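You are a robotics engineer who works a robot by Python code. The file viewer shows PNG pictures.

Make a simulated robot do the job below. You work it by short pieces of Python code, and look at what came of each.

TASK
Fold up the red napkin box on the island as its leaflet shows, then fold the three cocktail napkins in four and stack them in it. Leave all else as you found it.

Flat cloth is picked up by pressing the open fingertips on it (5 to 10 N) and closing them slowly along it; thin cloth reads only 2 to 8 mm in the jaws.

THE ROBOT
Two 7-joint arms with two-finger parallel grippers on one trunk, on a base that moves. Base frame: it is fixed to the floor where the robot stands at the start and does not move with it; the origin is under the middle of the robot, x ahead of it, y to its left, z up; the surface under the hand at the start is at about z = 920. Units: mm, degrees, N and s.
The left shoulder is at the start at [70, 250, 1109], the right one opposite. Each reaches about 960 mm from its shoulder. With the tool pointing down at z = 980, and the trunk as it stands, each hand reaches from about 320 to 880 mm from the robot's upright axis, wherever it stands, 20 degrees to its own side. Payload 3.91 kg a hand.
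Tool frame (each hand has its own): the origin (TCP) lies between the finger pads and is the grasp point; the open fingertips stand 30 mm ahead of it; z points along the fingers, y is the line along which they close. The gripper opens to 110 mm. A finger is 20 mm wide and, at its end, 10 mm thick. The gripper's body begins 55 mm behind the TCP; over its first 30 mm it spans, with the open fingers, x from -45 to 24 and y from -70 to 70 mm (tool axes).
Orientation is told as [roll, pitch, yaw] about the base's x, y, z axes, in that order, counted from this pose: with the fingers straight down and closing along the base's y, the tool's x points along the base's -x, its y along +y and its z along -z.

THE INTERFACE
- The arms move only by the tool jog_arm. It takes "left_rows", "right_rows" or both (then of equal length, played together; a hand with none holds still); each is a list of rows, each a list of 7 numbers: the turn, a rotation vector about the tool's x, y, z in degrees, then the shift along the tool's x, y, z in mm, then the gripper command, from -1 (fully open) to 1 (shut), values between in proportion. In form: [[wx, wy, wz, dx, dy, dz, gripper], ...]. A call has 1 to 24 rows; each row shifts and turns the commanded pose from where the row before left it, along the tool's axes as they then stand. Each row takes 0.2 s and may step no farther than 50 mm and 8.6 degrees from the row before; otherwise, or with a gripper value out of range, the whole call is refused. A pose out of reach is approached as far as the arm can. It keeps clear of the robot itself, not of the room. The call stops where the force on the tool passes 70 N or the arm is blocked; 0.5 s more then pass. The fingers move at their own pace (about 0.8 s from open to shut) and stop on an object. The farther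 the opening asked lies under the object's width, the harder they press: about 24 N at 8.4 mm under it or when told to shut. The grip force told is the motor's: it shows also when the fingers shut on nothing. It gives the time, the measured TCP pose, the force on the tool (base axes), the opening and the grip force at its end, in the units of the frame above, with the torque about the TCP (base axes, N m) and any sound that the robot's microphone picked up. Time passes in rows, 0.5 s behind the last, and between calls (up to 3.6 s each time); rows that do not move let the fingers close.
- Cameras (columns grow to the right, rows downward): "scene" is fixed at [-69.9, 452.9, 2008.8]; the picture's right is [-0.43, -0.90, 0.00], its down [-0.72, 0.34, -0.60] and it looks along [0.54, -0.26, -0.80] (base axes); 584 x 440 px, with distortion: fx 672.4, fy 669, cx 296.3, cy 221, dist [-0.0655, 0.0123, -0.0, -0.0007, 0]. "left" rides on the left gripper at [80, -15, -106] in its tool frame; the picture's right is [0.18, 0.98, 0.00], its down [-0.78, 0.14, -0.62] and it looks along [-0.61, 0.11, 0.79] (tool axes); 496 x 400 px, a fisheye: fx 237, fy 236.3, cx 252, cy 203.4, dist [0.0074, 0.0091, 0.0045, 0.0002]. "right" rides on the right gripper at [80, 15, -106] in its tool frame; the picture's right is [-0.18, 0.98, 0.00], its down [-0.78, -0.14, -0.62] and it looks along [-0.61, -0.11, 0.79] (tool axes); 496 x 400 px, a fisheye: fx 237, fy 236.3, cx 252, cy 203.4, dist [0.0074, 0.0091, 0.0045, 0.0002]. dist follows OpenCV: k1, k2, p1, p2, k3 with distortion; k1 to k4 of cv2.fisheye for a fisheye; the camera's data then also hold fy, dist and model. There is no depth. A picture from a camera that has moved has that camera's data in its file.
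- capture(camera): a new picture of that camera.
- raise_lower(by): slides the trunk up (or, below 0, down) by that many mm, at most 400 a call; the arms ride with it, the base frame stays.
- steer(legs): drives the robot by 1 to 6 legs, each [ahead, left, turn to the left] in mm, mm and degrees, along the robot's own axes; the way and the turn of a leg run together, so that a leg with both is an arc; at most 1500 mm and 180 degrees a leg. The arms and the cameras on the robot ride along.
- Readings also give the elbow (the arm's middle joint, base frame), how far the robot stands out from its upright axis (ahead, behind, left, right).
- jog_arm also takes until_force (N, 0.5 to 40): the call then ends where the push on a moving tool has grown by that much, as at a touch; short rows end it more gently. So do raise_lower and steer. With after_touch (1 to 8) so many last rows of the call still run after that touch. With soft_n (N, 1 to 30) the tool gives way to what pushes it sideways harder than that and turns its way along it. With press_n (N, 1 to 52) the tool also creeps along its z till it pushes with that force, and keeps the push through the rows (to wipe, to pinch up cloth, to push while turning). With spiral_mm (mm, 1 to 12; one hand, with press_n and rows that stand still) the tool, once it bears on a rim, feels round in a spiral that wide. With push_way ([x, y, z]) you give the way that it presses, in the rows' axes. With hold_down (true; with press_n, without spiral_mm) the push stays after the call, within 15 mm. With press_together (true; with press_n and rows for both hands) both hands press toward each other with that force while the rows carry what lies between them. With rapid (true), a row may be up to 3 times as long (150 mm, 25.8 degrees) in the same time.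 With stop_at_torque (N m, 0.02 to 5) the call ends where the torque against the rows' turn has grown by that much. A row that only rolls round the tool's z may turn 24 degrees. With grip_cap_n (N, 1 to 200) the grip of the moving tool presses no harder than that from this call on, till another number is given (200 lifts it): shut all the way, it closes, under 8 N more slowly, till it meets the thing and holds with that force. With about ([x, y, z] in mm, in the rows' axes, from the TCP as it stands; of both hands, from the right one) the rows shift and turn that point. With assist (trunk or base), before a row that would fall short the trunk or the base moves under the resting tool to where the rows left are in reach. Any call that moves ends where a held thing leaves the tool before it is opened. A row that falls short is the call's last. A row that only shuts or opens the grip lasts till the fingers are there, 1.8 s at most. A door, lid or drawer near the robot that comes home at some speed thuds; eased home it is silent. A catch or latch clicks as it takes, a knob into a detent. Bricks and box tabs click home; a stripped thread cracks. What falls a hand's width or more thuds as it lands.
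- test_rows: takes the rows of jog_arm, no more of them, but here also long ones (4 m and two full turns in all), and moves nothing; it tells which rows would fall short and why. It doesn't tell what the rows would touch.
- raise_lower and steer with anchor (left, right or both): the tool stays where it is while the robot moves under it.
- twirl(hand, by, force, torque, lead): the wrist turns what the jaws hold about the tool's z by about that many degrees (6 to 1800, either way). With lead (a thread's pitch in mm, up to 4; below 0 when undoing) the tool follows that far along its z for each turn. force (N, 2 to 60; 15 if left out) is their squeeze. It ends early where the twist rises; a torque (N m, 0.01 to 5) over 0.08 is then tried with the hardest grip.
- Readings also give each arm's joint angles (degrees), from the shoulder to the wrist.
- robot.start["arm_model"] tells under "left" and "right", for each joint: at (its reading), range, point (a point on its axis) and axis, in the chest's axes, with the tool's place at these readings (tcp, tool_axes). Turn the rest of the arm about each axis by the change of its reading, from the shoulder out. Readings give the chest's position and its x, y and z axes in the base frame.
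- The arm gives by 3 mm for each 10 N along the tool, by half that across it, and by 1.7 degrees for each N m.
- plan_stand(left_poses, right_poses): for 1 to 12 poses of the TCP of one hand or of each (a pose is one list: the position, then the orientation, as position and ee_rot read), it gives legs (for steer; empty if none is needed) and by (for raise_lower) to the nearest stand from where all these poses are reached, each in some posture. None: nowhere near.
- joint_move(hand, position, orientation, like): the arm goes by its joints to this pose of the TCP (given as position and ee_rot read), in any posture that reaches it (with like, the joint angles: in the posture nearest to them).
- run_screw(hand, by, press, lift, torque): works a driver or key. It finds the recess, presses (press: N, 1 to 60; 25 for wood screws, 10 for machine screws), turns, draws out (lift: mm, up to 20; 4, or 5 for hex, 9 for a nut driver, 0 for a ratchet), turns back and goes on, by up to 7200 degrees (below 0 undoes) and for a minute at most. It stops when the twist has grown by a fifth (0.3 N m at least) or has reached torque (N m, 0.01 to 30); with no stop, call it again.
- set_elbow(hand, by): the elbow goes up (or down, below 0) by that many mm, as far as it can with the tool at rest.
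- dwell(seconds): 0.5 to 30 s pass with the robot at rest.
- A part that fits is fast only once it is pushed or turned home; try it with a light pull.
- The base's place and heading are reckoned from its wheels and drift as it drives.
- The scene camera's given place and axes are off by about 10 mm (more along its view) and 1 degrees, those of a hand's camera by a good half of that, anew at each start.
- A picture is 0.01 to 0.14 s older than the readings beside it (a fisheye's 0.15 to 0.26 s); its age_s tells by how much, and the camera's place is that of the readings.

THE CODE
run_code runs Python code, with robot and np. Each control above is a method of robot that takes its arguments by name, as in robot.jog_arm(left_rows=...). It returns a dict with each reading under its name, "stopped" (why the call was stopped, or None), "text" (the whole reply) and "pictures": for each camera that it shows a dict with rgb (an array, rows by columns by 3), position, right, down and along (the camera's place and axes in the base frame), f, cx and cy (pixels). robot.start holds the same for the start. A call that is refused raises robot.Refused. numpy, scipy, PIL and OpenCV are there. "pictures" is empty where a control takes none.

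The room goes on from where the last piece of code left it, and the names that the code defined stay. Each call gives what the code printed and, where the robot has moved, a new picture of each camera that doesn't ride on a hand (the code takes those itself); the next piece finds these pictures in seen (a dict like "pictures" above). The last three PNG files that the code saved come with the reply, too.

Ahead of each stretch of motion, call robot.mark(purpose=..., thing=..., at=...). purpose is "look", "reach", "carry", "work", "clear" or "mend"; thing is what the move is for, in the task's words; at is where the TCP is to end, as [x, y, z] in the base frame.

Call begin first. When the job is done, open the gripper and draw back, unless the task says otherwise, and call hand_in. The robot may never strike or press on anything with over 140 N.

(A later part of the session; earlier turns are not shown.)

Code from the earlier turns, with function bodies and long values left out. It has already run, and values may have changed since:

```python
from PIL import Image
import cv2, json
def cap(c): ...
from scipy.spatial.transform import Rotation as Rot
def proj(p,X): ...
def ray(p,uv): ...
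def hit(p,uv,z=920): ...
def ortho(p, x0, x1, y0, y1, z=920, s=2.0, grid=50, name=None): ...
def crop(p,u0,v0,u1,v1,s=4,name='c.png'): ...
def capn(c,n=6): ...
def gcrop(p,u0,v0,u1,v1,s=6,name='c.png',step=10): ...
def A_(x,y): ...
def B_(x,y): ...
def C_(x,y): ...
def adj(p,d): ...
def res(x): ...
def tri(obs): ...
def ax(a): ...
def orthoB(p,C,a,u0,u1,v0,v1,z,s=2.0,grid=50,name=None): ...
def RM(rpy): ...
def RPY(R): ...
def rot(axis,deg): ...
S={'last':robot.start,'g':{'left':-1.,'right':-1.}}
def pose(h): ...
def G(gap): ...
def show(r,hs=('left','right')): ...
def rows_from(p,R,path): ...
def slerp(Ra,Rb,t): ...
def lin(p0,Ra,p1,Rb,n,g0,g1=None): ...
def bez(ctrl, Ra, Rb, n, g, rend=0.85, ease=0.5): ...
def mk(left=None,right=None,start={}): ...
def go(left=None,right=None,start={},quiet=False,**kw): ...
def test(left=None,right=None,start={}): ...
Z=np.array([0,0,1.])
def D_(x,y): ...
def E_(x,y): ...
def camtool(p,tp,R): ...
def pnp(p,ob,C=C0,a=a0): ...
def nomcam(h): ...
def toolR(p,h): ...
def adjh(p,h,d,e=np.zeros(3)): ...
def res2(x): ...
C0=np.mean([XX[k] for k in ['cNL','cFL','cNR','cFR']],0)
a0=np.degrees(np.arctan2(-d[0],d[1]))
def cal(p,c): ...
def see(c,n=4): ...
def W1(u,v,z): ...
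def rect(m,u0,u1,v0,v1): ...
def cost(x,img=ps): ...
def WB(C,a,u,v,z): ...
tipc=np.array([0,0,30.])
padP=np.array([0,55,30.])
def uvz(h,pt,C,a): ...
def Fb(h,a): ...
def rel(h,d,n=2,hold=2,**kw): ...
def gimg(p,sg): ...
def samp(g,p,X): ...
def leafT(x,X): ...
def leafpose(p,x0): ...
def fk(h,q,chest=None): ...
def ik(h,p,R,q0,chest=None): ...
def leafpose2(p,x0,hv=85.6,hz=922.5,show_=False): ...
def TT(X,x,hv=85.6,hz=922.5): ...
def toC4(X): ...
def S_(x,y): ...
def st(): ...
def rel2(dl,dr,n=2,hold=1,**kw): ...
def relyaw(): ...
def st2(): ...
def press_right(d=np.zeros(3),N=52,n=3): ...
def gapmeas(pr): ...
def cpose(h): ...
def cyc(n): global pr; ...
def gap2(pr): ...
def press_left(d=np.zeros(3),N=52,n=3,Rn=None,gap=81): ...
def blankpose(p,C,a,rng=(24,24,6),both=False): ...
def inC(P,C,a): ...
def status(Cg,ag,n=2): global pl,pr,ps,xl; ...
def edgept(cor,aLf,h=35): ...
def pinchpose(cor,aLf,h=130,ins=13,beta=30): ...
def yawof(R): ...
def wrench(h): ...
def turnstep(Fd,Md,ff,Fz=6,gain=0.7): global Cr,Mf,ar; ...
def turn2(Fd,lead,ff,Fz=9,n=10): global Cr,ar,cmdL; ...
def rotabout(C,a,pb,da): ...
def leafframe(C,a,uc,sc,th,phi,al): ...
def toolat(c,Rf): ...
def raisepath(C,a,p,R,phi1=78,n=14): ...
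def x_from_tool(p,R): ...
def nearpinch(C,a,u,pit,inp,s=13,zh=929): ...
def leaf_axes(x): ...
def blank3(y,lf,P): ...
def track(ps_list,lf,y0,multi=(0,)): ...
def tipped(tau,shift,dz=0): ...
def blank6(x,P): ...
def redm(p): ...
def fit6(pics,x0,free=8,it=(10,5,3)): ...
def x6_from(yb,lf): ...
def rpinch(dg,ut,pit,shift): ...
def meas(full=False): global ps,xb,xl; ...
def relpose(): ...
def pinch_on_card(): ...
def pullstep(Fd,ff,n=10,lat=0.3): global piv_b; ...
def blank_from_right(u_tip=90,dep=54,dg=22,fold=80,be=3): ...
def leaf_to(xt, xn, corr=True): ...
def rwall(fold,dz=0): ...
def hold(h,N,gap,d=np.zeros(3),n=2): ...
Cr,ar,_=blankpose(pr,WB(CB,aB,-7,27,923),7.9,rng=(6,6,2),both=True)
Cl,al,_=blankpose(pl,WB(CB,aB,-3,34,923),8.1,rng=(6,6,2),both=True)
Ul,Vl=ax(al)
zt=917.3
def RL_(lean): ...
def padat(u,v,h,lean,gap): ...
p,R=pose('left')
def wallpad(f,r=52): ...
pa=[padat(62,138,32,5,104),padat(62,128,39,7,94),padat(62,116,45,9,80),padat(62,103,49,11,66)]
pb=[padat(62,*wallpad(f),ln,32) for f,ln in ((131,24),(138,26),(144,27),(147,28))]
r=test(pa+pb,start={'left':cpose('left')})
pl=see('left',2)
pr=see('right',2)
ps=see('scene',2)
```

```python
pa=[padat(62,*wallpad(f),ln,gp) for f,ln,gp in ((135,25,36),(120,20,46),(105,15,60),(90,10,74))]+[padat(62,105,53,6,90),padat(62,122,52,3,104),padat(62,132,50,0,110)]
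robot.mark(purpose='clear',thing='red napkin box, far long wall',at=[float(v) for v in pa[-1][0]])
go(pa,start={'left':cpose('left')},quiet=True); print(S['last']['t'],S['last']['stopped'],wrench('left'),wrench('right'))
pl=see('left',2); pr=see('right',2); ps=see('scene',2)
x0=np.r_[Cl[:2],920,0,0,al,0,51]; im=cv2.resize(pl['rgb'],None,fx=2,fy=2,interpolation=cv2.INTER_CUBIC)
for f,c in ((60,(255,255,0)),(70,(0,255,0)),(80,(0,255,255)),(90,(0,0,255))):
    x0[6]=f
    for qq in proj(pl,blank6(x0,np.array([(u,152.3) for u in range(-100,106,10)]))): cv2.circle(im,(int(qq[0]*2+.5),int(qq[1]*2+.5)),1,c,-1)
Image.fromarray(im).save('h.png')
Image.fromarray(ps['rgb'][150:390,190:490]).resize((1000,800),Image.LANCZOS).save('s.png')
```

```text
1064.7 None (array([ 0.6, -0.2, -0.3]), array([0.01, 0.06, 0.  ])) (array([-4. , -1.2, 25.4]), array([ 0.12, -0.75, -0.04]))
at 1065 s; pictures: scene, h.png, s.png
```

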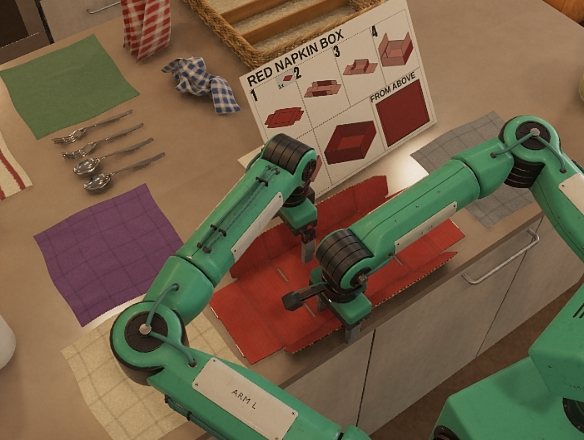

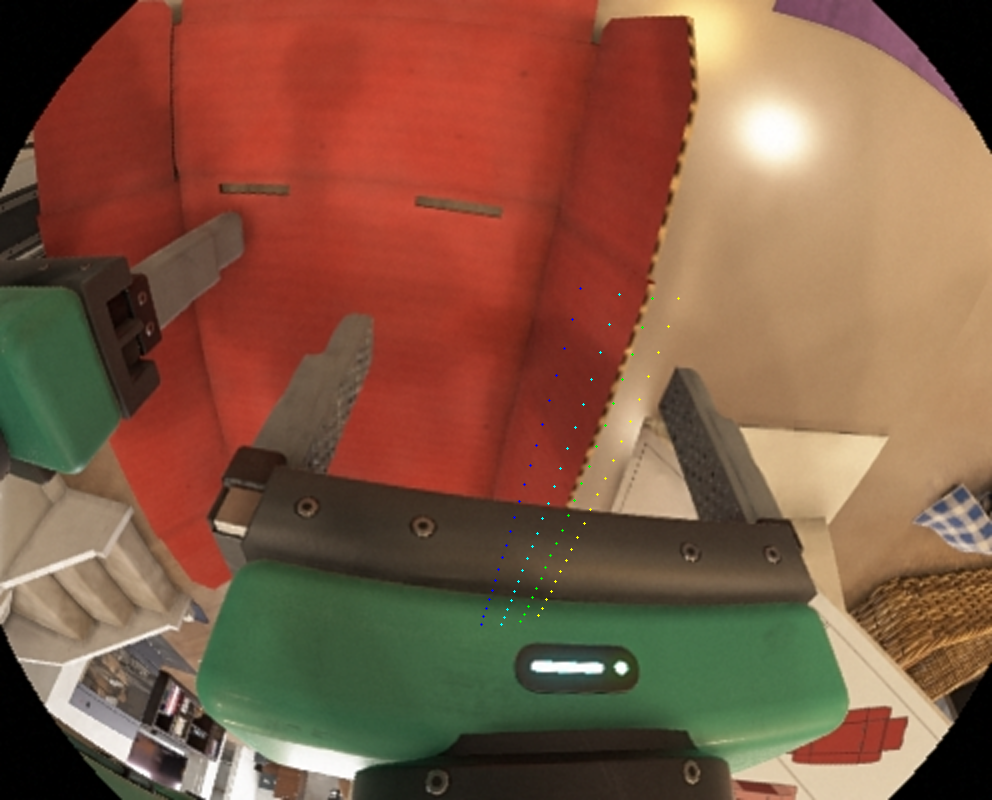

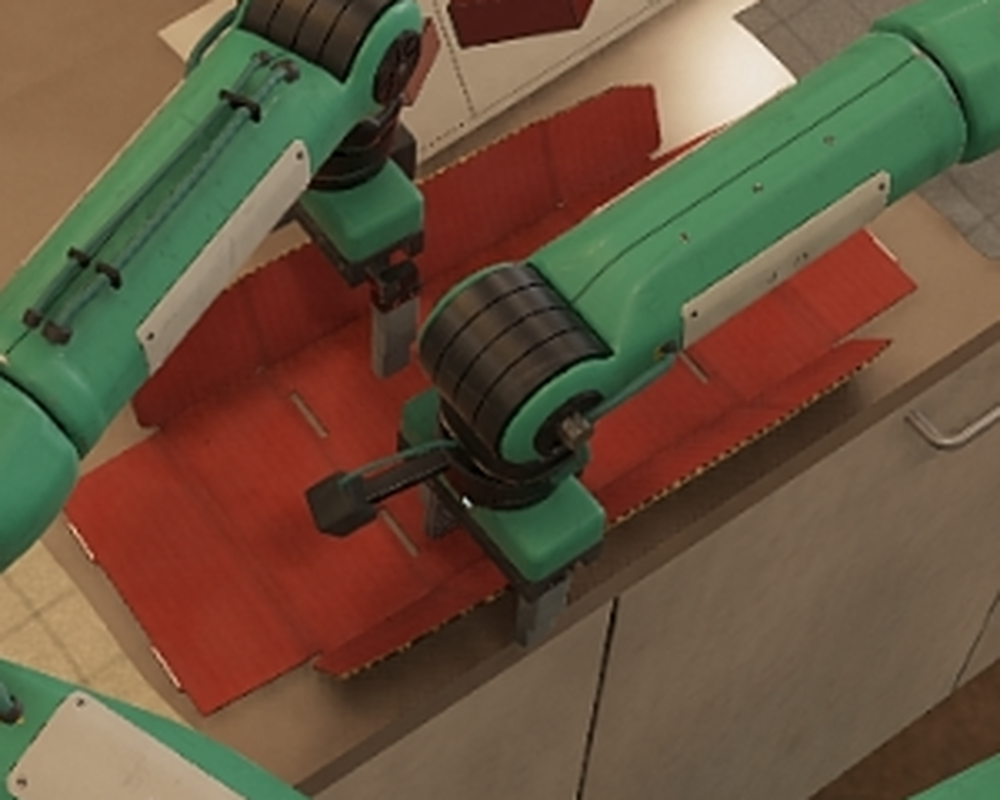

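```python
Cr,ar,_=blankpose(pr,Cr,ar,rng=(4,4,1),both=True); Cl,al,_=blankpose(pl,Cl,al,rng=(4,4,1),both=True); print(inC(Cr,C0,a0),ar,inC(Cl,C0,a0),al)
Ur,Vr=ax(ar); Ul,Vl=ax(al); ztR=918.4; zt=917.2
def rpad(u,v,h,lean,gap): R=rot(Ur,-lean+1e-9)@RM([0,0,ar-90]); return (WB(Cr,ar,u,-v,ztR+h)-R@np.array([0,-gap/2,30]),R,G(gap))
p,R=pose('left'); RH=RM([0,0,al-90]); pH=WB(Cl,al,74,38,zt+3+30+2.5)
pathL=bez([p,p+45*Z,pH+115*Z+10*Vl,pH+70*Z,pH],R,RH,10,lambda t:G(110-60*min(1,max(0,t-0.15)/0.4)),ease=0.4)
cq=cpose('right'); q,Rq=pose('right'); e_=rpad(-20,136,36,4,66)
pathR=lin(cq[0],cq[1],q+8*Z-3*Vr,Rq,2,G(70))+bez([q+8*Z-3*Vr,q+35*Z-8*Vr,e_[0]],Rq,e_[1],7,G(68))
for a_,b_,g_ in pathL:
    gp=(1-g_)*55; print(np.round(np.r_[inC(a_+b_@np.array([0,gp/2+10,30]),Cl,al),a_[2]-30-zt]),end=' ')
r=test(pathL,pathR,start={'right':cq}); assert 'every row' in r['text']
robot.mark(purpose='reach',thing='red napkin box, floor and near long wall',at=[float(v) for v in pH])
go(pathL,pathR,start={'right':cq},quiet=True); print(S['last']['t'],S['last']['stopped'],wrench('left'),wrench('right'))
hold('left',36,50,-3*Z); print(pose('left')[0],wrench('left'))
pa=[rpad(-20,122,40,7,64),rpad(-20,106,47,10,60)]+[rpad(-20,*wallpad(f),ln,gp) for f,ln,gp in ((90,13,54),(102,16,46),(113,19,40),(123,22,34),(132,24,32),(139,26,32),(144,27,32),(147,28,32))]
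r=test(None,pa); assert 'every row' in r['text']
robot.mark(purpose='work',thing='red napkin box, near long wall',at=[float(v) for v in pa[-1][0]])
go(right=pa,quiet=True); print(S['last']['t'],S['last']['stopped'],wrench('left'),wrench('right'),uvz('right',np.array([0,-16,30]),Cr,ar))
pl=see('left',2); pr=see('right',2); ps=see('scene',2)
c=blankpose(pl,Cl,al,rng=(6,6,3),both=True); print(inC(c[0],Cl,al),c[1]-al,c[2])
Image.fromarray(np.hstack([pl['rgb'],pr['rgb']])).resize((1488,600),Image.LANCZOS).save('h.png')
```

```text
[-64.23 -28.71] 8.506695264917141 [-60.75 -19.96] 8.278497353383251
[ 62. 143.  61.] [ 63. 137.  74.] [ 65. 123.  87.] [ 70. 101.  92.] [73. 85. 78.] [73. 77. 61.] [74. 75. 44.] [74. 73. 29.] [74. 73. 16.] [74. 73.  6.] every row is in reach
1067.7 None (array([ 0.5,  0. , -0.2]), array([-0.01,  0.06,  0.  ])) (array([ 0.2, -0.1,  0.3]), array([ 0.02,  0.05, -0.03]))
[567.2 169.3 950.2] (array([-0.2,  3.3, 27.8]), array([ 0.03,  0.41, -0.02]))
every row is in reach
1071.0 None (array([-1. ,  5.1, 35.6]), array([0.07, 0.42, 0.  ])) (array([-6.4, -1.5,  6.4]), array([ 0.  ,  0.24, -0.06])) [-19.81 -44.83 955.9 ]
[-0.2 -2.3] 6.307703410257659e-06 7.527933797501997
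at 1071 s; pictures: scene, h.png
```

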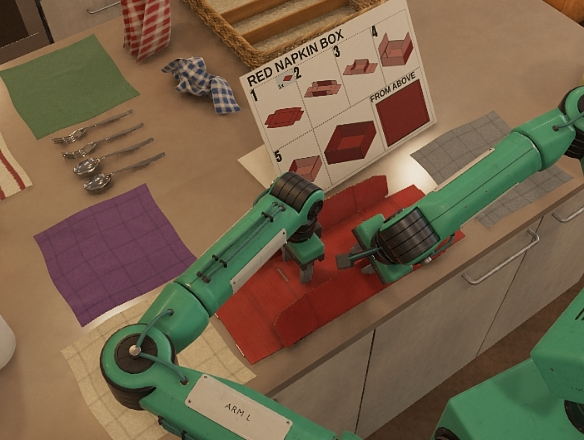

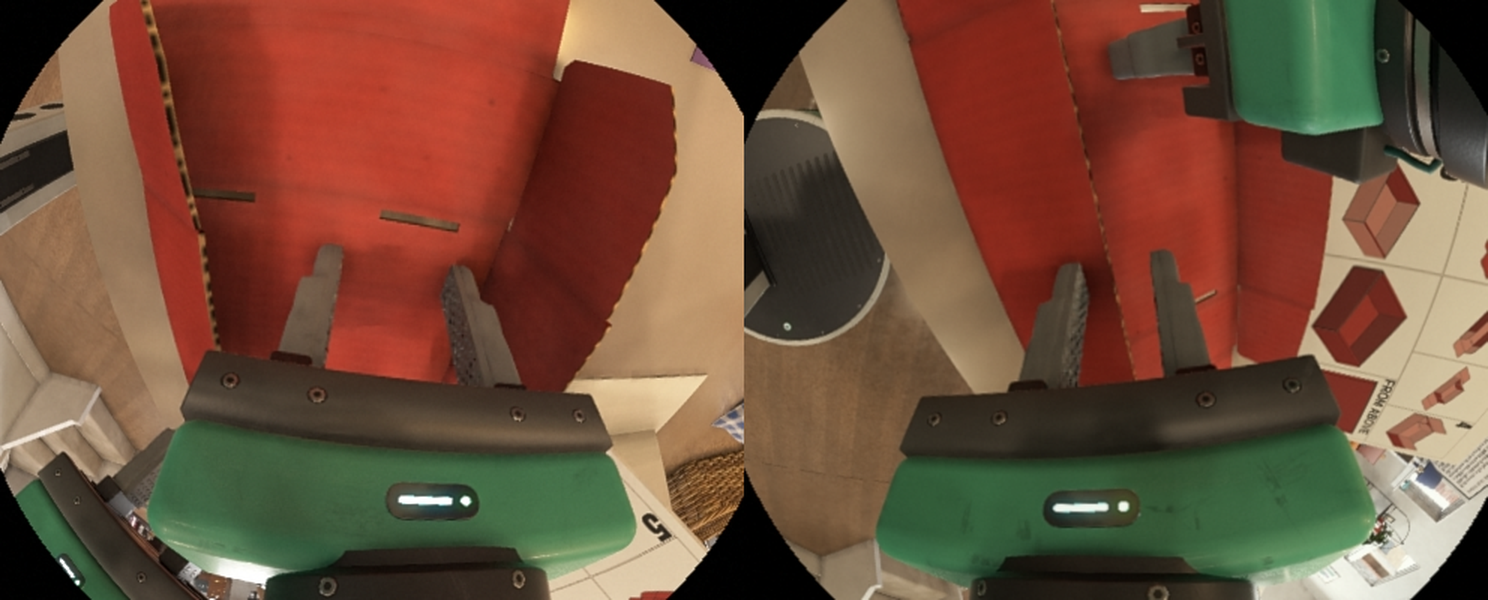

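```python
from scipy.interpolate import CubicSpline
def spl(pts,n,ease=0.3,w=None):
    pts=np.array(pts,float); d=np.linalg.norm(np.diff(pts[:,:3],axis=0),axis=1)+1e-6; t=np.r_[0,np.cumsum(d**0.5)]
    cs=CubicSpline(t,pts,bc_type='natural'); tt=np.linspace(0,t[-1],600); B=cs(tt)
    ds=np.linalg.norm(np.diff(B[:,:3],axis=0),axis=1)
    if w is not None: ds=ds*np.interp(tt[1:],t,w)
    L=np.r_[0,np.cumsum(ds)]; x=np.arange(1,n+1)/n; s=(1-ease)*x+ease*(3*x*x-2*x**3)
    return cs(np.interp(s*L[-1],L,tt))
def eararc(su,sv,betas=(0,25,50,75,100,122,140),h=44,r=52):
    out=[]
    for b in np.radians(betas): out.append((su*(104.8+r*np.cos(b)+14.5*np.sin(b)),sv*(97-r*np.sin(b)+14.5*np.cos(b)),h))
    return out
def tiprows(C,a,z0,pts,Rs,gs): return [(WB(C,a,u,v,z0+h)-30*R[:,2],R,g) for (u,v,h),R,g in zip(pts,Rs,gs)]
cq=cpose('right')
pa=[rpad(-20,*wallpad(f),ln,gp) for f,ln,gp in ((132,24,36),(114,19,44),(96,14,50))]+[rpad(-24,104,64,8,50)]
q0,R0,_=pa[-1]; t0_=np.r_[inC(q0+30*R0[:,2],Cr,ar),(q0+30*R0[:,2])[2]-ztR]; REar=RM([0,0,ar])
pts=spl([t0_,(-55,-100,86),(-120,-138,80),(-152,-140,52)]+eararc(-1,-1),19,w=[1,1,1,1.2]+[1.5]*7)
pa+=tiprows(Cr,ar,ztR,pts,[slerp(R0,REar,min(1,(i+1)/15)) for i in range(19)],[G(max(0,50-14*(i+1))) for i in range(19)])
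print(pts.round()); r=test(None,pa,start={'right':cq}); assert 'every row' in r['text']
robot.mark(purpose='work',thing='red napkin box, near right ear',at=[float(v) for v in pa[-1][0]])
go(right=pa,start={'right':cq},quiet=True); print(S['last']['t'],S['last']['stopped'],wrench('left'),wrench('right'),uvz('right',np.array([0,0,30]),Cr,ar))
pl=see('left',2); pr=see('right',2); ps=see('scene',2)
Image.fromarray(np.hstack([pl['rgb'],pr['rgb']])).resize((1488,600),Image.LANCZOS).save('h.png')
```

```text
[[ -35.  -87.   76.]
 [ -48.  -96.   84.]
 [ -64. -106.   88.]
 [ -82. -117.   89.]
 [-101. -128.   87.]
 [-120. -138.   80.]
 [-138. -144.   68.]
 [-152. -140.   52.]
 [-156. -124.   45.]
 [-157. -107.   44.]
 [-158.  -91.   44.]
 [-154.  -75.   44.]
 [-146.  -62.   44.]
 [-135.  -52.   44.]
 [-121.  -46.   44.]
 [-108.  -43.   44.]
 [ -95.  -44.   44.]
 [ -84.  -47.   44.]
 [ -74.  -52.   44.]]
every row is in reach
1077.0 None (array([-2.2,  4.9, 35.3]), array([ 0.07,  0.42, -0.02])) (array([ 0.3, -0.7,  1.9]), array([ 0.03,  0.05, -0.03])) [-79.11 -51.93 962.74]
at 1077 s; pictures: scene, h.png
```

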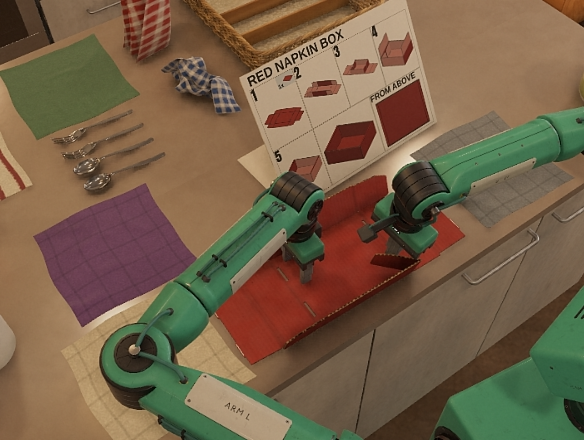

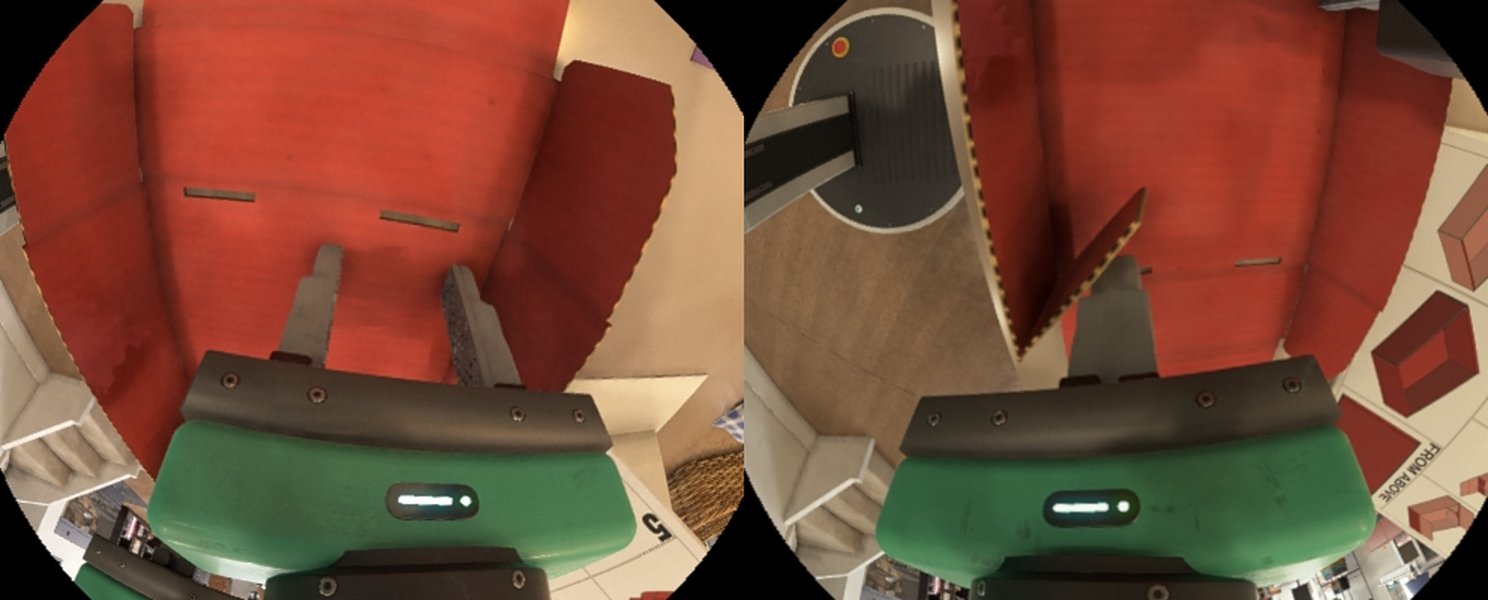

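```python
print(S['last']['text']); print(RPY(pa[-1][1]))
```

```text
t: 1077.0
left_position: [567.4, 169.1, 950.1]
left_ee_rot: [-0.1, 0.1, -82.1]
left_contact_force: [-2.2, 4.9, 35.3]
left_still pressing with: 36
left_moment: [0.07, 0.42, -0.02]
left_finger_gap: 49.9
left_finger_force: 0.0
left_joint angles: [94.9, 40.1, -92.3, 104.4, 93.9, -90.0, -17.9]
left_elbow: [387.9, 492.8, 1140.0]
right_position: [488.3, 2.1, 992.1]
right_ee_rot: [7.9, 0.2, -73.0]
right_contact_force: [0.3, -0.7, 1.9]
right_moment: [0.03, 0.05, -0.03]
right_finger_gap: 0.0
right_finger_force: 18.5
right_joint angles: [100.6, 21.3, -91.0, 111.6, -87.2, 86.6, -16.6]
right_elbow: [443.9, -377.0, 1183.0]
right joints allow a turn about the tool's z of: [190.0, -150.0]
trunk travel left (down, up): [-548.0, 392.0]
robot x, y, heading: [3.3, 1.4, 0.2]
stands out: [620.0, 290.0, 560.0, 440.0]
chest position: [1.1, 0.4, 1113.3]
chest axes: [[1.0, 0.0001, -0.0007], [-0.0001, 1.0, -0.0003], [0.0007, 0.0003, 1.0]]
stops so far: 4, the hardest at 116 N
[0.   0.   8.51]
at 1077 s; pictures: none, as the robot has not moved
```

```python
print(np.array(mk(None,pa,{'right':cq})['right_rows']).round(1))
print([RPY(x[1]).round().tolist() for x in pa]); print(list(S['last'].keys()))
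```

```text
[[  4.   -0.1   0.1  -0.4  -2.  -12.9   0.3]
 [  5.    0.   -0.   -0.   -3.1 -11.1   0.2]
 [  5.   -0.    0.    0.   -8.5  -6.    0.1]
 [  6.    0.    0.   -4.  -15.1 -11.    0.1]
 [  0.    0.1  -0.6 -11.1  -6.2  -9.7   0.3]
 [ -0.    0.1  -0.6 -13.3  -7.9  -8.7   0.6]
 [ -0.    0.1  -0.6 -15.6  -9.9  -5.8   0.9]
 [ -0.    0.1  -0.6 -17.2 -11.3  -2.7   1. ]
 [  0.    0.1  -0.6 -18.4 -12.    0.6   1. ]
 [  0.    0.1  -0.6 -19.  -11.7   5.3   1. ]
 [  0.    0.1  -0.6 -17.5  -8.6  11.4   1. ]
 [ -0.    0.1  -0.6 -14.1   0.4  15.2   1. ]
 [ -0.    0.1  -0.6  -5.7  14.9   9.3   1. ]
 [  0.    0.1  -0.6  -2.7  16.2   3.8   1. ]
 [ -0.    0.1  -0.6  -2.7  16.    2.1   1. ]
 [ -0.    0.1  -0.6   2.2  15.7   2.1   1. ]
 [ -0.    0.1  -0.6   6.7  14.1   2.    1. ]
 [  0.    0.1  -0.6  10.   11.4   1.6   1. ]
 [ -0.    0.1  -0.6  12.1   8.    1.1   1. ]
 [  0.    0.    0.   13.    4.5   0.6   1. ]
 [  0.    0.    0.   12.8   1.1   0.2   1. ]
 [  0.    0.    0.   11.7  -1.9  -0.3   1. ]
 [  0.    0.    0.   10.   -3.5  -0.5   1. ]]
[[2.0, -16.0, -0.0], [2.0, -11.0, -0.0], [1.0, -6.0, -0.0], [0.0, 0.0, 0.0], [-0.0, 0.0, 1.0], [0.0, 0.0, 1.0], [0.0, 0.0, 2.0], [0.0, 0.0, 2.0], [0.0, 0.0, 3.0], [0.0, 0.0, 3.0], [0.0, 0.0, 4.0], [0.0, 0.0, 5.0], [0.0, 0.0, 5.0], [0.0, 0.0, 6.0], [0.0, 0.0, 6.0], [0.0, 0.0, 7.0], [0.0, 0.0, 7.0], [0.0, 0.0, 8.0], [0.0, 0.0, 9.0], [0.0, 0.0, 9.0], [0.0, 0.0, 9.0], [0.0, 0.0, 9.0], [0.0, 0.0, 9.0]]
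['stopped', 'text', 't', 'left_position', 'left_ee_rot', 'left_contact_force', 'left_still pressing with', 'left_moment', 'left_finger_gap', 'left_finger_force', 'left_joint angles', 'left_elbow', 'right_position', 'right_ee_rot', 'right_contact_force', 'right_moment', 'right_finger_gap', 'right_finger_force', 'right_joint angles', 'right_elbow', "right joints allow a turn about the tool's z of", 'trunk travel left (down, up)', 'robot x, y, heading', 'stands out', 'chest position', 'chest axes', 'stops so far', 'pictures']
at 1077 s; pictures: none, as the robot has not moved
```

```python
_RZERO=np.diag([-1.,1,-1])
def RM(rpy): return Rot.from_euler('xyz',rpy,degrees=True).as_matrix()@_RZERO
def RPY(R): return Rot.from_matrix(R@_RZERO.T).as_euler('xyz',degrees=True)
import types,builtins
used=set()
for k_,f_ in list(globals().items()):
    if isinstance(f_,types.FunctionType) and f_.__code__.co_filename.startswith('code') and k_ in ('see','cal','capn','proj','ray','hit','tri','ortho','orthoB','gcrop','ax','WB','rot','pose','cpose','G','lin','bez','mk','go','test','uvz','leafpose','leafT','gimg','samp','fk','ik','show'):
        used|={n for n in f_.__code__.co_names if n in globals() and not callable(globals()[n]) and not isinstance(globals()[n],types.ModuleType)}
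print(used)
q,Rq=pose('right'); print(RPY(Rq)); tp0=uvz('right',tipc,Cr,ar)-[0,0,ztR]; REar=RM([0,0,ar])
pts=spl([tp0,(-100,-42,58),(-125,-10,88),(-148,70,92),(-158,132,78),(-158,140,52)]+eararc(-1,1),22,w=[1.3,1,.8,.8,1,1.2]+[1.5]*7)
pa=tiprows(Cr,ar,ztR,pts,[slerp(Rq,REar,min(1,(i+1)/13)) for i in range(22)],[1.0]*22)
print(pts.round().tolist()); r=test(None,pa); assert 'every row' in r['text']
robot.mark(purpose='work',thing='red napkin box, far right ear',at=[float(v) for v in pa[-1][0]])
go(right=pa,quiet=True); print(S['last']['t'],S['last']['stopped'],wrench('left'),wrench('right'),uvz('right',tipc,Cr,ar),S['last']['right_ee_rot'])
pl=see('left',2); pr=see('right',2); ps=see('scene',2)
Image.fromarray(np.hstack([pl['rgb'],pr['rgb']])).resize((1488,600),Image.LANCZOS).save('h.png')
```

```text
{'KC', 'robot', 'V', 'AM', 'Xc', 'Qs0', 'bl', 'Z', 'DC', 'S', 'x', 'U'}
[  7.9   0.2 -73. ]
[[-86.0, -49.0, 49.0], [-99.0, -43.0, 57.0], [-111.0, -33.0, 70.0], [-121.0, -18.0, 84.0], [-131.0, 6.0, 92.0], [-139.0, 32.0, 94.0], [-146.0, 61.0, 93.0], [-152.0, 90.0, 91.0], [-156.0, 116.0, 86.0], [-158.0, 137.0, 73.0], [-158.0, 140.0, 52.0], [-157.0, 123.0, 45.0], [-157.0, 106.0, 44.0], [-158.0, 90.0, 44.0], [-154.0, 74.0, 44.0], [-145.0, 61.0, 44.0], [-134.0, 52.0, 44.0], [-121.0, 46.0, 44.0], [-108.0, 43.0, 44.0], [-95.0, 44.0, 44.0], [-84.0, 47.0, 44.0], [-74.0, 52.0, 44.0]]
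every row is in reach
1081.8 None (array([-2.1,  4.9, 35.1]), array([ 0.08,  0.43, -0.02])) (array([ 0.4, -0.8,  0.4]), array([-0.01,  0.06, -0.03])) [-73.82  52.56 961.7 ] [-0.2, -0.2, 8.1]
at 1082 s; pictures: scene, h.png
```

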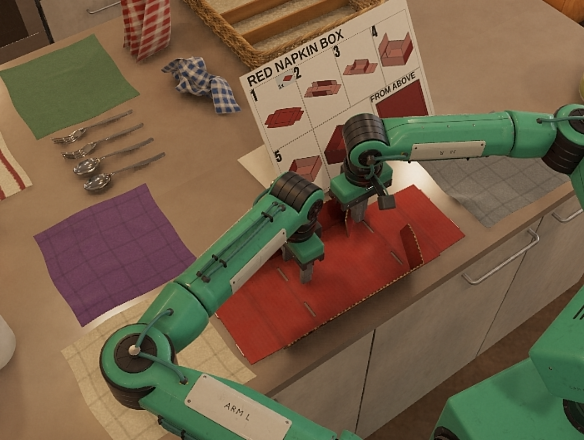

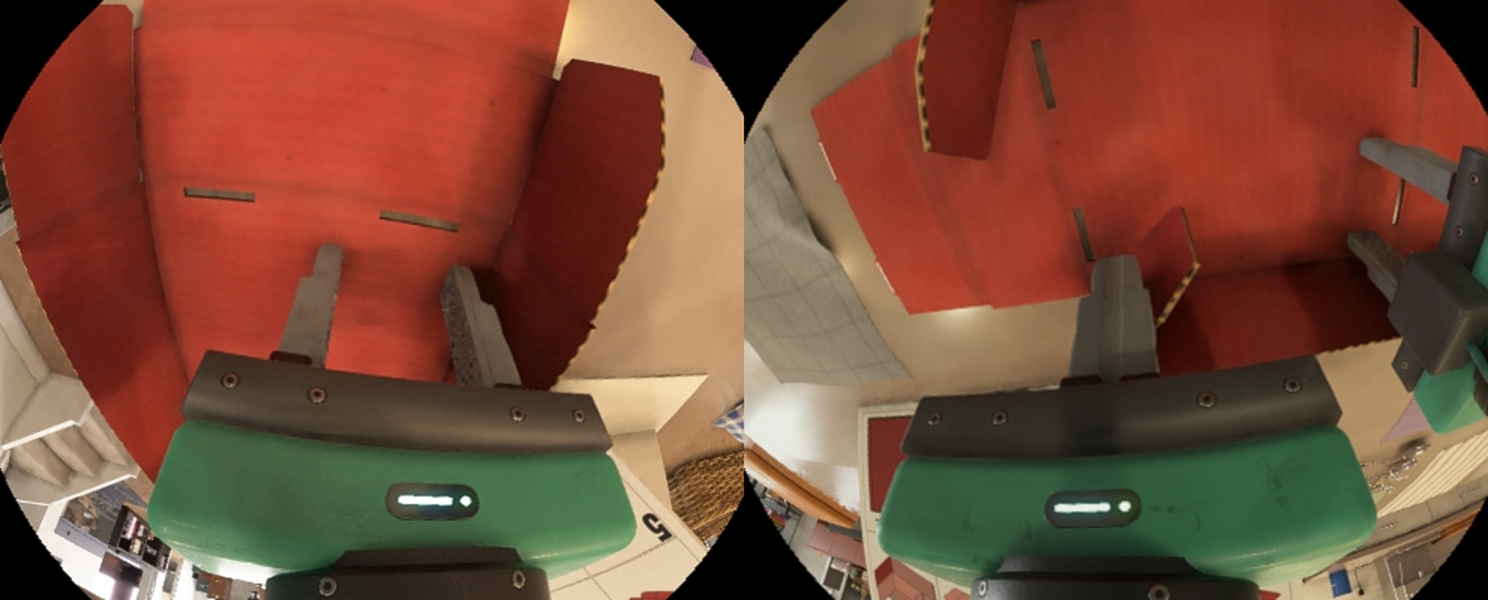

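```python
q,Rq=pose('right'); tp0=uvz('right',tipc,Cr,ar)-[0,0,ztR]
pts=spl([tp0,(-94,44,60),(-96,24,85),(-72,-2,80),(-62,-12,45),(-62,-12,5.5)],10,ease=0.5)
pa=tiprows(Cr,ar,ztR,pts,[REar]*10,[G(g) for g in (0,0,0,0,12,28,44,44,44,44)])
r=test(None,pa); assert 'every row' in r['text']
robot.mark(purpose='reach',thing='red napkin box, floor',at=[float(v) for v in pa[-1][0]])
go(right=pa,quiet=True); hold('right',34,44,-3*Z); print(S['last']['t'],pose('right')[0],wrench('right'))
Cl=Cl-2.0*Vl
cp=cpose('left'); p,R=pose('left'); tp0=uvz('left',tipc,Cl,al)-[0,0,zt]; RE=rot(Vl,-15)@RM([0,0,al])
pts=spl([tp0+[0,0,6],(80,42,50),(112,80,88),(150,128,82),(158,140,52)]+eararc(1,1),21,w=[1,.9,.8,.9,1.2]+[1.5]*7)
pa=[(p+6*Z,R,G(50))]*1+tiprows(Cl,al,zt,pts,[slerp(R,RE,min(1,max(0,i)/15)) for i in range(21)],[G(max(0,50-14*(i+1))) for i in range(21)])
print(pts.round().tolist()); r=test(pa,start={'left':cp}); assert 'every row' in r['text']
robot.mark(purpose='work',thing='red napkin box, left ears',at=[float(v) for v in pa[-1][0]])
go(pa,start={'left':cp},quiet=True); print(S['last']['t'],S['last']['stopped'],wrench('left'),wrench('right'),uvz('left',tipc,Cl,al),S['last']['left_ee_rot'])
pl1=see('left',1)
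tp0=uvz('left',tipc,Cl,al)-[0,0,zt]
pts=spl([tp0,(100,42,58),(125,10,88),(148,-70,92),(158,-132,78),(158,-140,52)]+eararc(1,-1),21,w=[1.3,1,.8,.8,1,1.2]+[1.5]*7)
pa=tiprows(Cl,al,zt,pts,[RE]*21,[1.0]*21); r=test(pa); assert 'every row' in r['text']
robot.mark(purpose='work',thing='red napkin box, near left ear',at=[float(v) for v in pa[-1][0]])
go(pa,quiet=True); print(S['last']['t'],S['last']['stopped'],wrench('left'),wrench('right'),uvz('left',tipc,Cl,al),S['last']['left_ee_rot'])
pl=see('left',2); pr=see('right',2); ps=see('scene',2)
Image.fromarray(np.hstack([pl1['rgb'],pl['rgb'],pr['rgb']])).resize((1860,500),Image.LANCZOS).save('h.png')
```

```text
every row is in reach
1085.0 [530.7  21.8 952. ] (array([-2.5, -2.1, 28.9]), array([-0.21,  0.16, -0.03]))
[[74.0, 38.0, 24.0], [77.0, 40.0, 41.0], [84.0, 46.0, 59.0], [94.0, 59.0, 74.0], [108.0, 75.0, 86.0], [124.0, 95.0, 92.0], [140.0, 114.0, 90.0], [153.0, 132.0, 78.0], [158.0, 141.0, 58.0], [157.0, 130.0, 46.0], [157.0, 114.0, 44.0], [158.0, 98.0, 44.0], [157.0, 83.0, 44.0], [151.0, 69.0, 44.0], [142.0, 58.0, 44.0], [131.0, 50.0, 44.0], [118.0, 45.0, 44.0], [105.0, 43.0, 44.0], [94.0, 44.0, 44.0], [83.0, 48.0, 44.0], [74.0, 52.0, 44.0]]
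every row is in reach
1090.5 None (array([0.6, 0.2, 0.4]), array([ 0.03,  0.12, -0.06])) (array([-6. , -3.9, 34.1]), array([-0.18,  0.18, -0.04])) [ 77.58  55.2  962.1 ] [-14.8, 0.3, 8.4]
every row is in reach
1095.2 None (array([1.1, 0.5, 0.6]), array([ 0.03,  0.11, -0.06])) (array([-5.6, -4.3, 34.1]), array([-0.15,  0.17, -0.02])) [ 74.26 -52.92 961.38] [-14.7, 0.3, 8.4]
at 1095 s; pictures: scene, h.png
```

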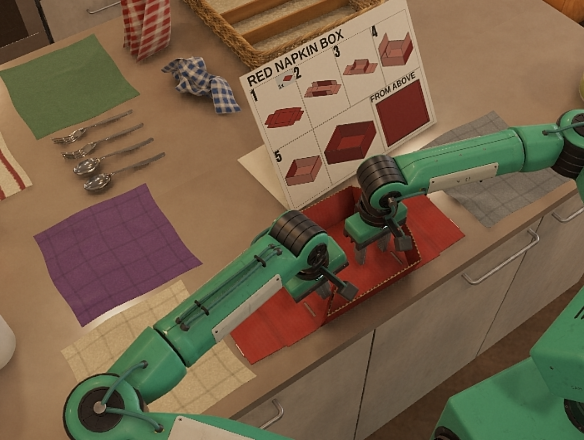

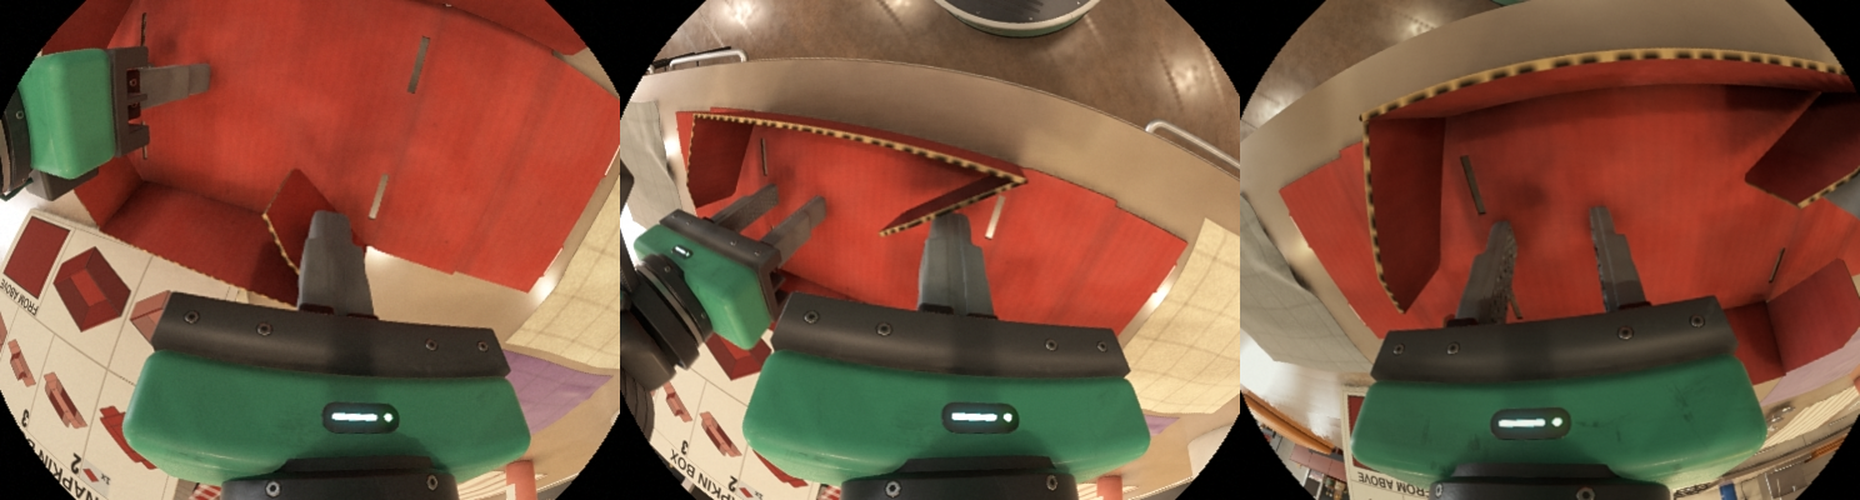

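```python
ps=see('scene');pl=see('left');pr=see('right')
Image.fromarray(cv2.resize(ps['rgb'],None,fx=2.2,fy=2.2,interpolation=cv2.INTER_CUBIC)).save('s.png')
Image.fromarray(cv2.resize(pl['rgb'],None,fx=2,fy=2,interpolation=cv2.INTER_CUBIC)).save('l.png')
Image.fromarray(cv2.resize(pr['rgb'],None,fx=2,fy=2,interpolation=cv2.INTER_CUBIC)).save('r.png')
print(S['last']['text'])
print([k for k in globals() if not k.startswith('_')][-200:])
```

```text
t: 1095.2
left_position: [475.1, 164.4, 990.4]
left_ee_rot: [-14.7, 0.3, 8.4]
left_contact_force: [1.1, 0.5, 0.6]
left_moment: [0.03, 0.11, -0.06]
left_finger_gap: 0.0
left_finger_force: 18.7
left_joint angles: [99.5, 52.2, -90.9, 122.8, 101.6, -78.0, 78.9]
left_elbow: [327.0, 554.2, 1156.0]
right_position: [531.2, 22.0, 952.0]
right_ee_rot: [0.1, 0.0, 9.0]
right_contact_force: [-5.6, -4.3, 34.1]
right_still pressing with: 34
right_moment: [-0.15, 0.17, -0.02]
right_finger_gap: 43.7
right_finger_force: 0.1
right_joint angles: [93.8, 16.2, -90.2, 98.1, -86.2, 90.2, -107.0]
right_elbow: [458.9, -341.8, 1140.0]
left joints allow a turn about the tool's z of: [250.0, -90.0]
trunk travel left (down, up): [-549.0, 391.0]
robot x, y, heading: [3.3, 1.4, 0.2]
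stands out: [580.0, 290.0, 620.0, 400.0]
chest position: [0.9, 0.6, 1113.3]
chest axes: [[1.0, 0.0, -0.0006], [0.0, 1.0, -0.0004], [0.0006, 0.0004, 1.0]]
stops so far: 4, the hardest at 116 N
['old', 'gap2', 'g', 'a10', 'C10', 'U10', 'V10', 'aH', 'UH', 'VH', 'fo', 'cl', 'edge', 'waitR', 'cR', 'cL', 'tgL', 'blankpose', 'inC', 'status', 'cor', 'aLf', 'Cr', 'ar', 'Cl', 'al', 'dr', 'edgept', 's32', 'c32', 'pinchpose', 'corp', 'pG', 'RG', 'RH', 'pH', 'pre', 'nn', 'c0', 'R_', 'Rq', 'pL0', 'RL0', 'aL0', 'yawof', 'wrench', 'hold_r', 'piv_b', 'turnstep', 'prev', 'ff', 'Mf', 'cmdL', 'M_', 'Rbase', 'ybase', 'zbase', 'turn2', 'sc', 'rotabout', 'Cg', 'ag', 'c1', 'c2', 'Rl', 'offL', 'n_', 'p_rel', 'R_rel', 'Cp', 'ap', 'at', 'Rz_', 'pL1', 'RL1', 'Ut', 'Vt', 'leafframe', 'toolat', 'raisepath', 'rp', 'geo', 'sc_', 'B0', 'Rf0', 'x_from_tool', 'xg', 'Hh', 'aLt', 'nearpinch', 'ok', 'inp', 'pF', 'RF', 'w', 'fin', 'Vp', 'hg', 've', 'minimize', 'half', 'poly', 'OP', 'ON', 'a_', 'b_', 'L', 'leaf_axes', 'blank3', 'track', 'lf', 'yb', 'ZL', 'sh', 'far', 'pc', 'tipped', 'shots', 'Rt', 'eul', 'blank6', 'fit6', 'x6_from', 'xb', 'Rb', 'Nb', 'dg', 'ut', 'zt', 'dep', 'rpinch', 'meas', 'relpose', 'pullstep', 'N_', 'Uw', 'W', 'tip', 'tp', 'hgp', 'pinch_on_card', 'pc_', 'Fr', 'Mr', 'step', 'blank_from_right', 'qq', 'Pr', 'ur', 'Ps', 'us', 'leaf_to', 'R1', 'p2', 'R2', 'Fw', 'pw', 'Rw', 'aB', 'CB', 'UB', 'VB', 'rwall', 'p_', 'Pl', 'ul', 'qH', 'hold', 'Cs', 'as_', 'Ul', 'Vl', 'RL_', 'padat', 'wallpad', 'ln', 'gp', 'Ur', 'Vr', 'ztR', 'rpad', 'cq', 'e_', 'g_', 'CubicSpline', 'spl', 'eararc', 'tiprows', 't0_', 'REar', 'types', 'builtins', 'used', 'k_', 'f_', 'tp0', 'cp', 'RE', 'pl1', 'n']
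at 1095 s; pictures: s.png, l.png, r.png
```

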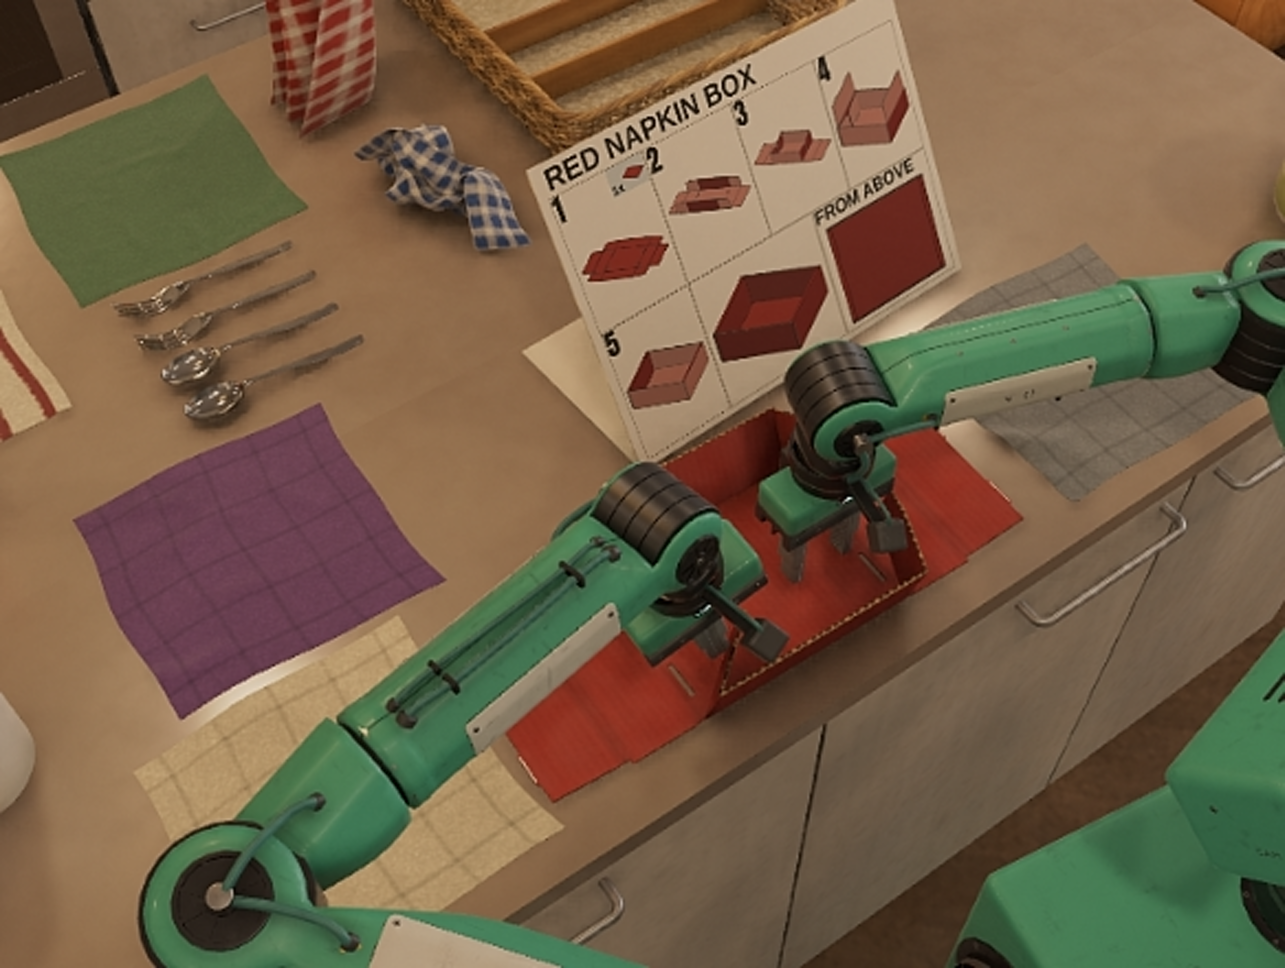

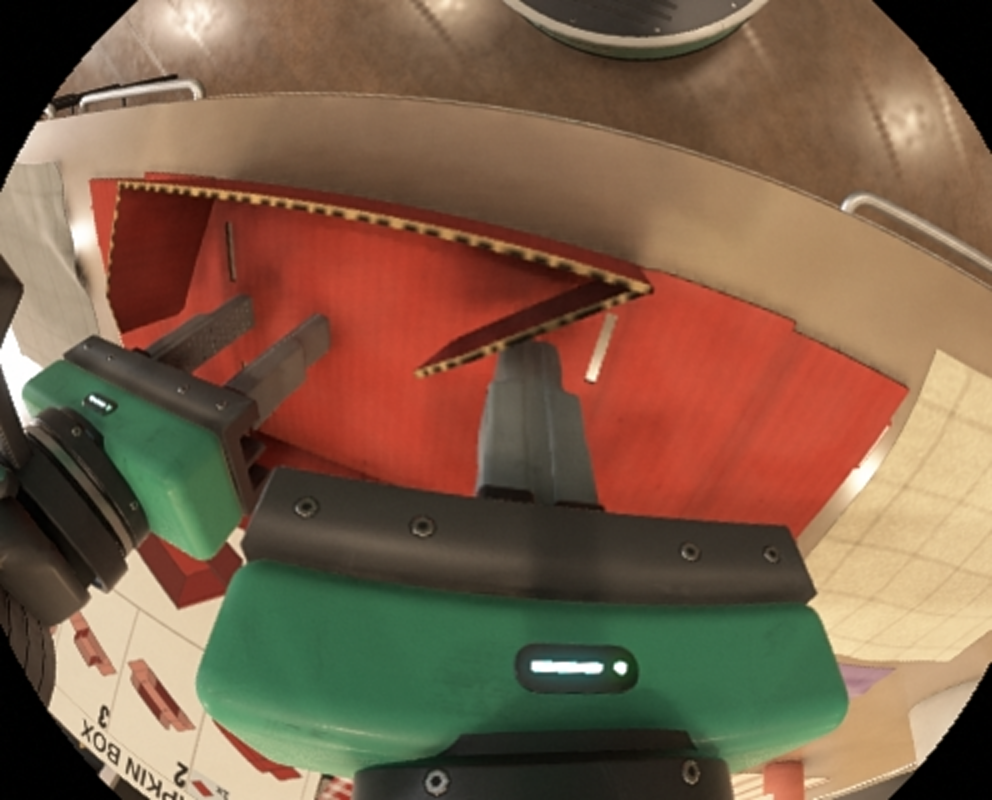

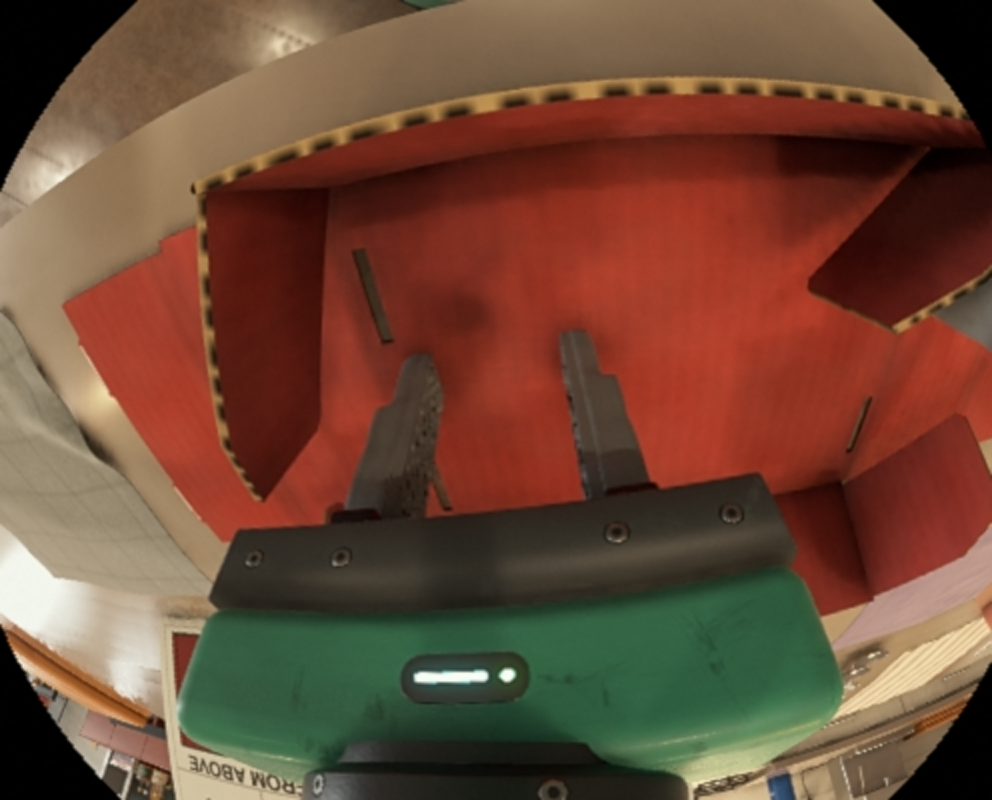

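```python
pl=see('left',8);pr=see('right',8)
def toolortho(p,h,x,y0,y1,z0,z1,s=8):
    P,R=pose(h)
    ys=y0+np.arange(int((y1-y0)*s))/s; zs=z1-np.arange(int((z1-z0)*s))/s
    YY,ZZ=np.meshgrid(ys,zs)
    X=P+x*R[:,0]+YY[...,None]*R[:,1]+ZZ[...,None]*R[:,2]
    uv=proj(p,X).astype(np.float32)
    im=np.ascontiguousarray(cv2.remap(p['rgb'],uv[...,0],uv[...,1],cv2.INTER_CUBIC))
    im=np.clip((im/255.)**0.6*255,0,255).astype(np.uint8)
    ov=im.copy()
    for y in range(int(np.ceil(y0/10)*10),int(y1)+1,10): c=int((y-y0)*s); cv2.line(ov,(c,0),(c,im.shape[0]),(0,255,255),1)
    for z in range(int(np.ceil(z0/10)*10),int(z1)+1,10): r=int((z1-z)*s); cv2.line(ov,(0,r),(im.shape[1],r),(0,255,255),1)
    im=cv2.addWeighted(ov,0.25,im,0.75,0)
    for y in range(int(np.ceil(y0/10)*10),int(y1)+1,10): c=int((y-y0)*s); cv2.putText(im,str(y),(c+2,12),0,0.45,(255,255,0),1)
    for z in range(int(np.ceil(z0/10)*10),int(z1)+1,10): r=int((z1-z)*s); cv2.putText(im,str(z),(2,r-2),0,0.45,(255,255,0),1)
    return im
Image.fromarray(toolortho(pr,'right',10,-55,55,-60,45)).save('a.png')
Image.fromarray(toolortho(pl,'left',10,-40,40,-60,45)).save('b.png')
orthoB(pl,Cl,al,60,330,-130,110,zt+2,s=3.5,grid=20,name='c.png');
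```

```text
at 1095 s; pictures: a.png, b.png, c.png
```

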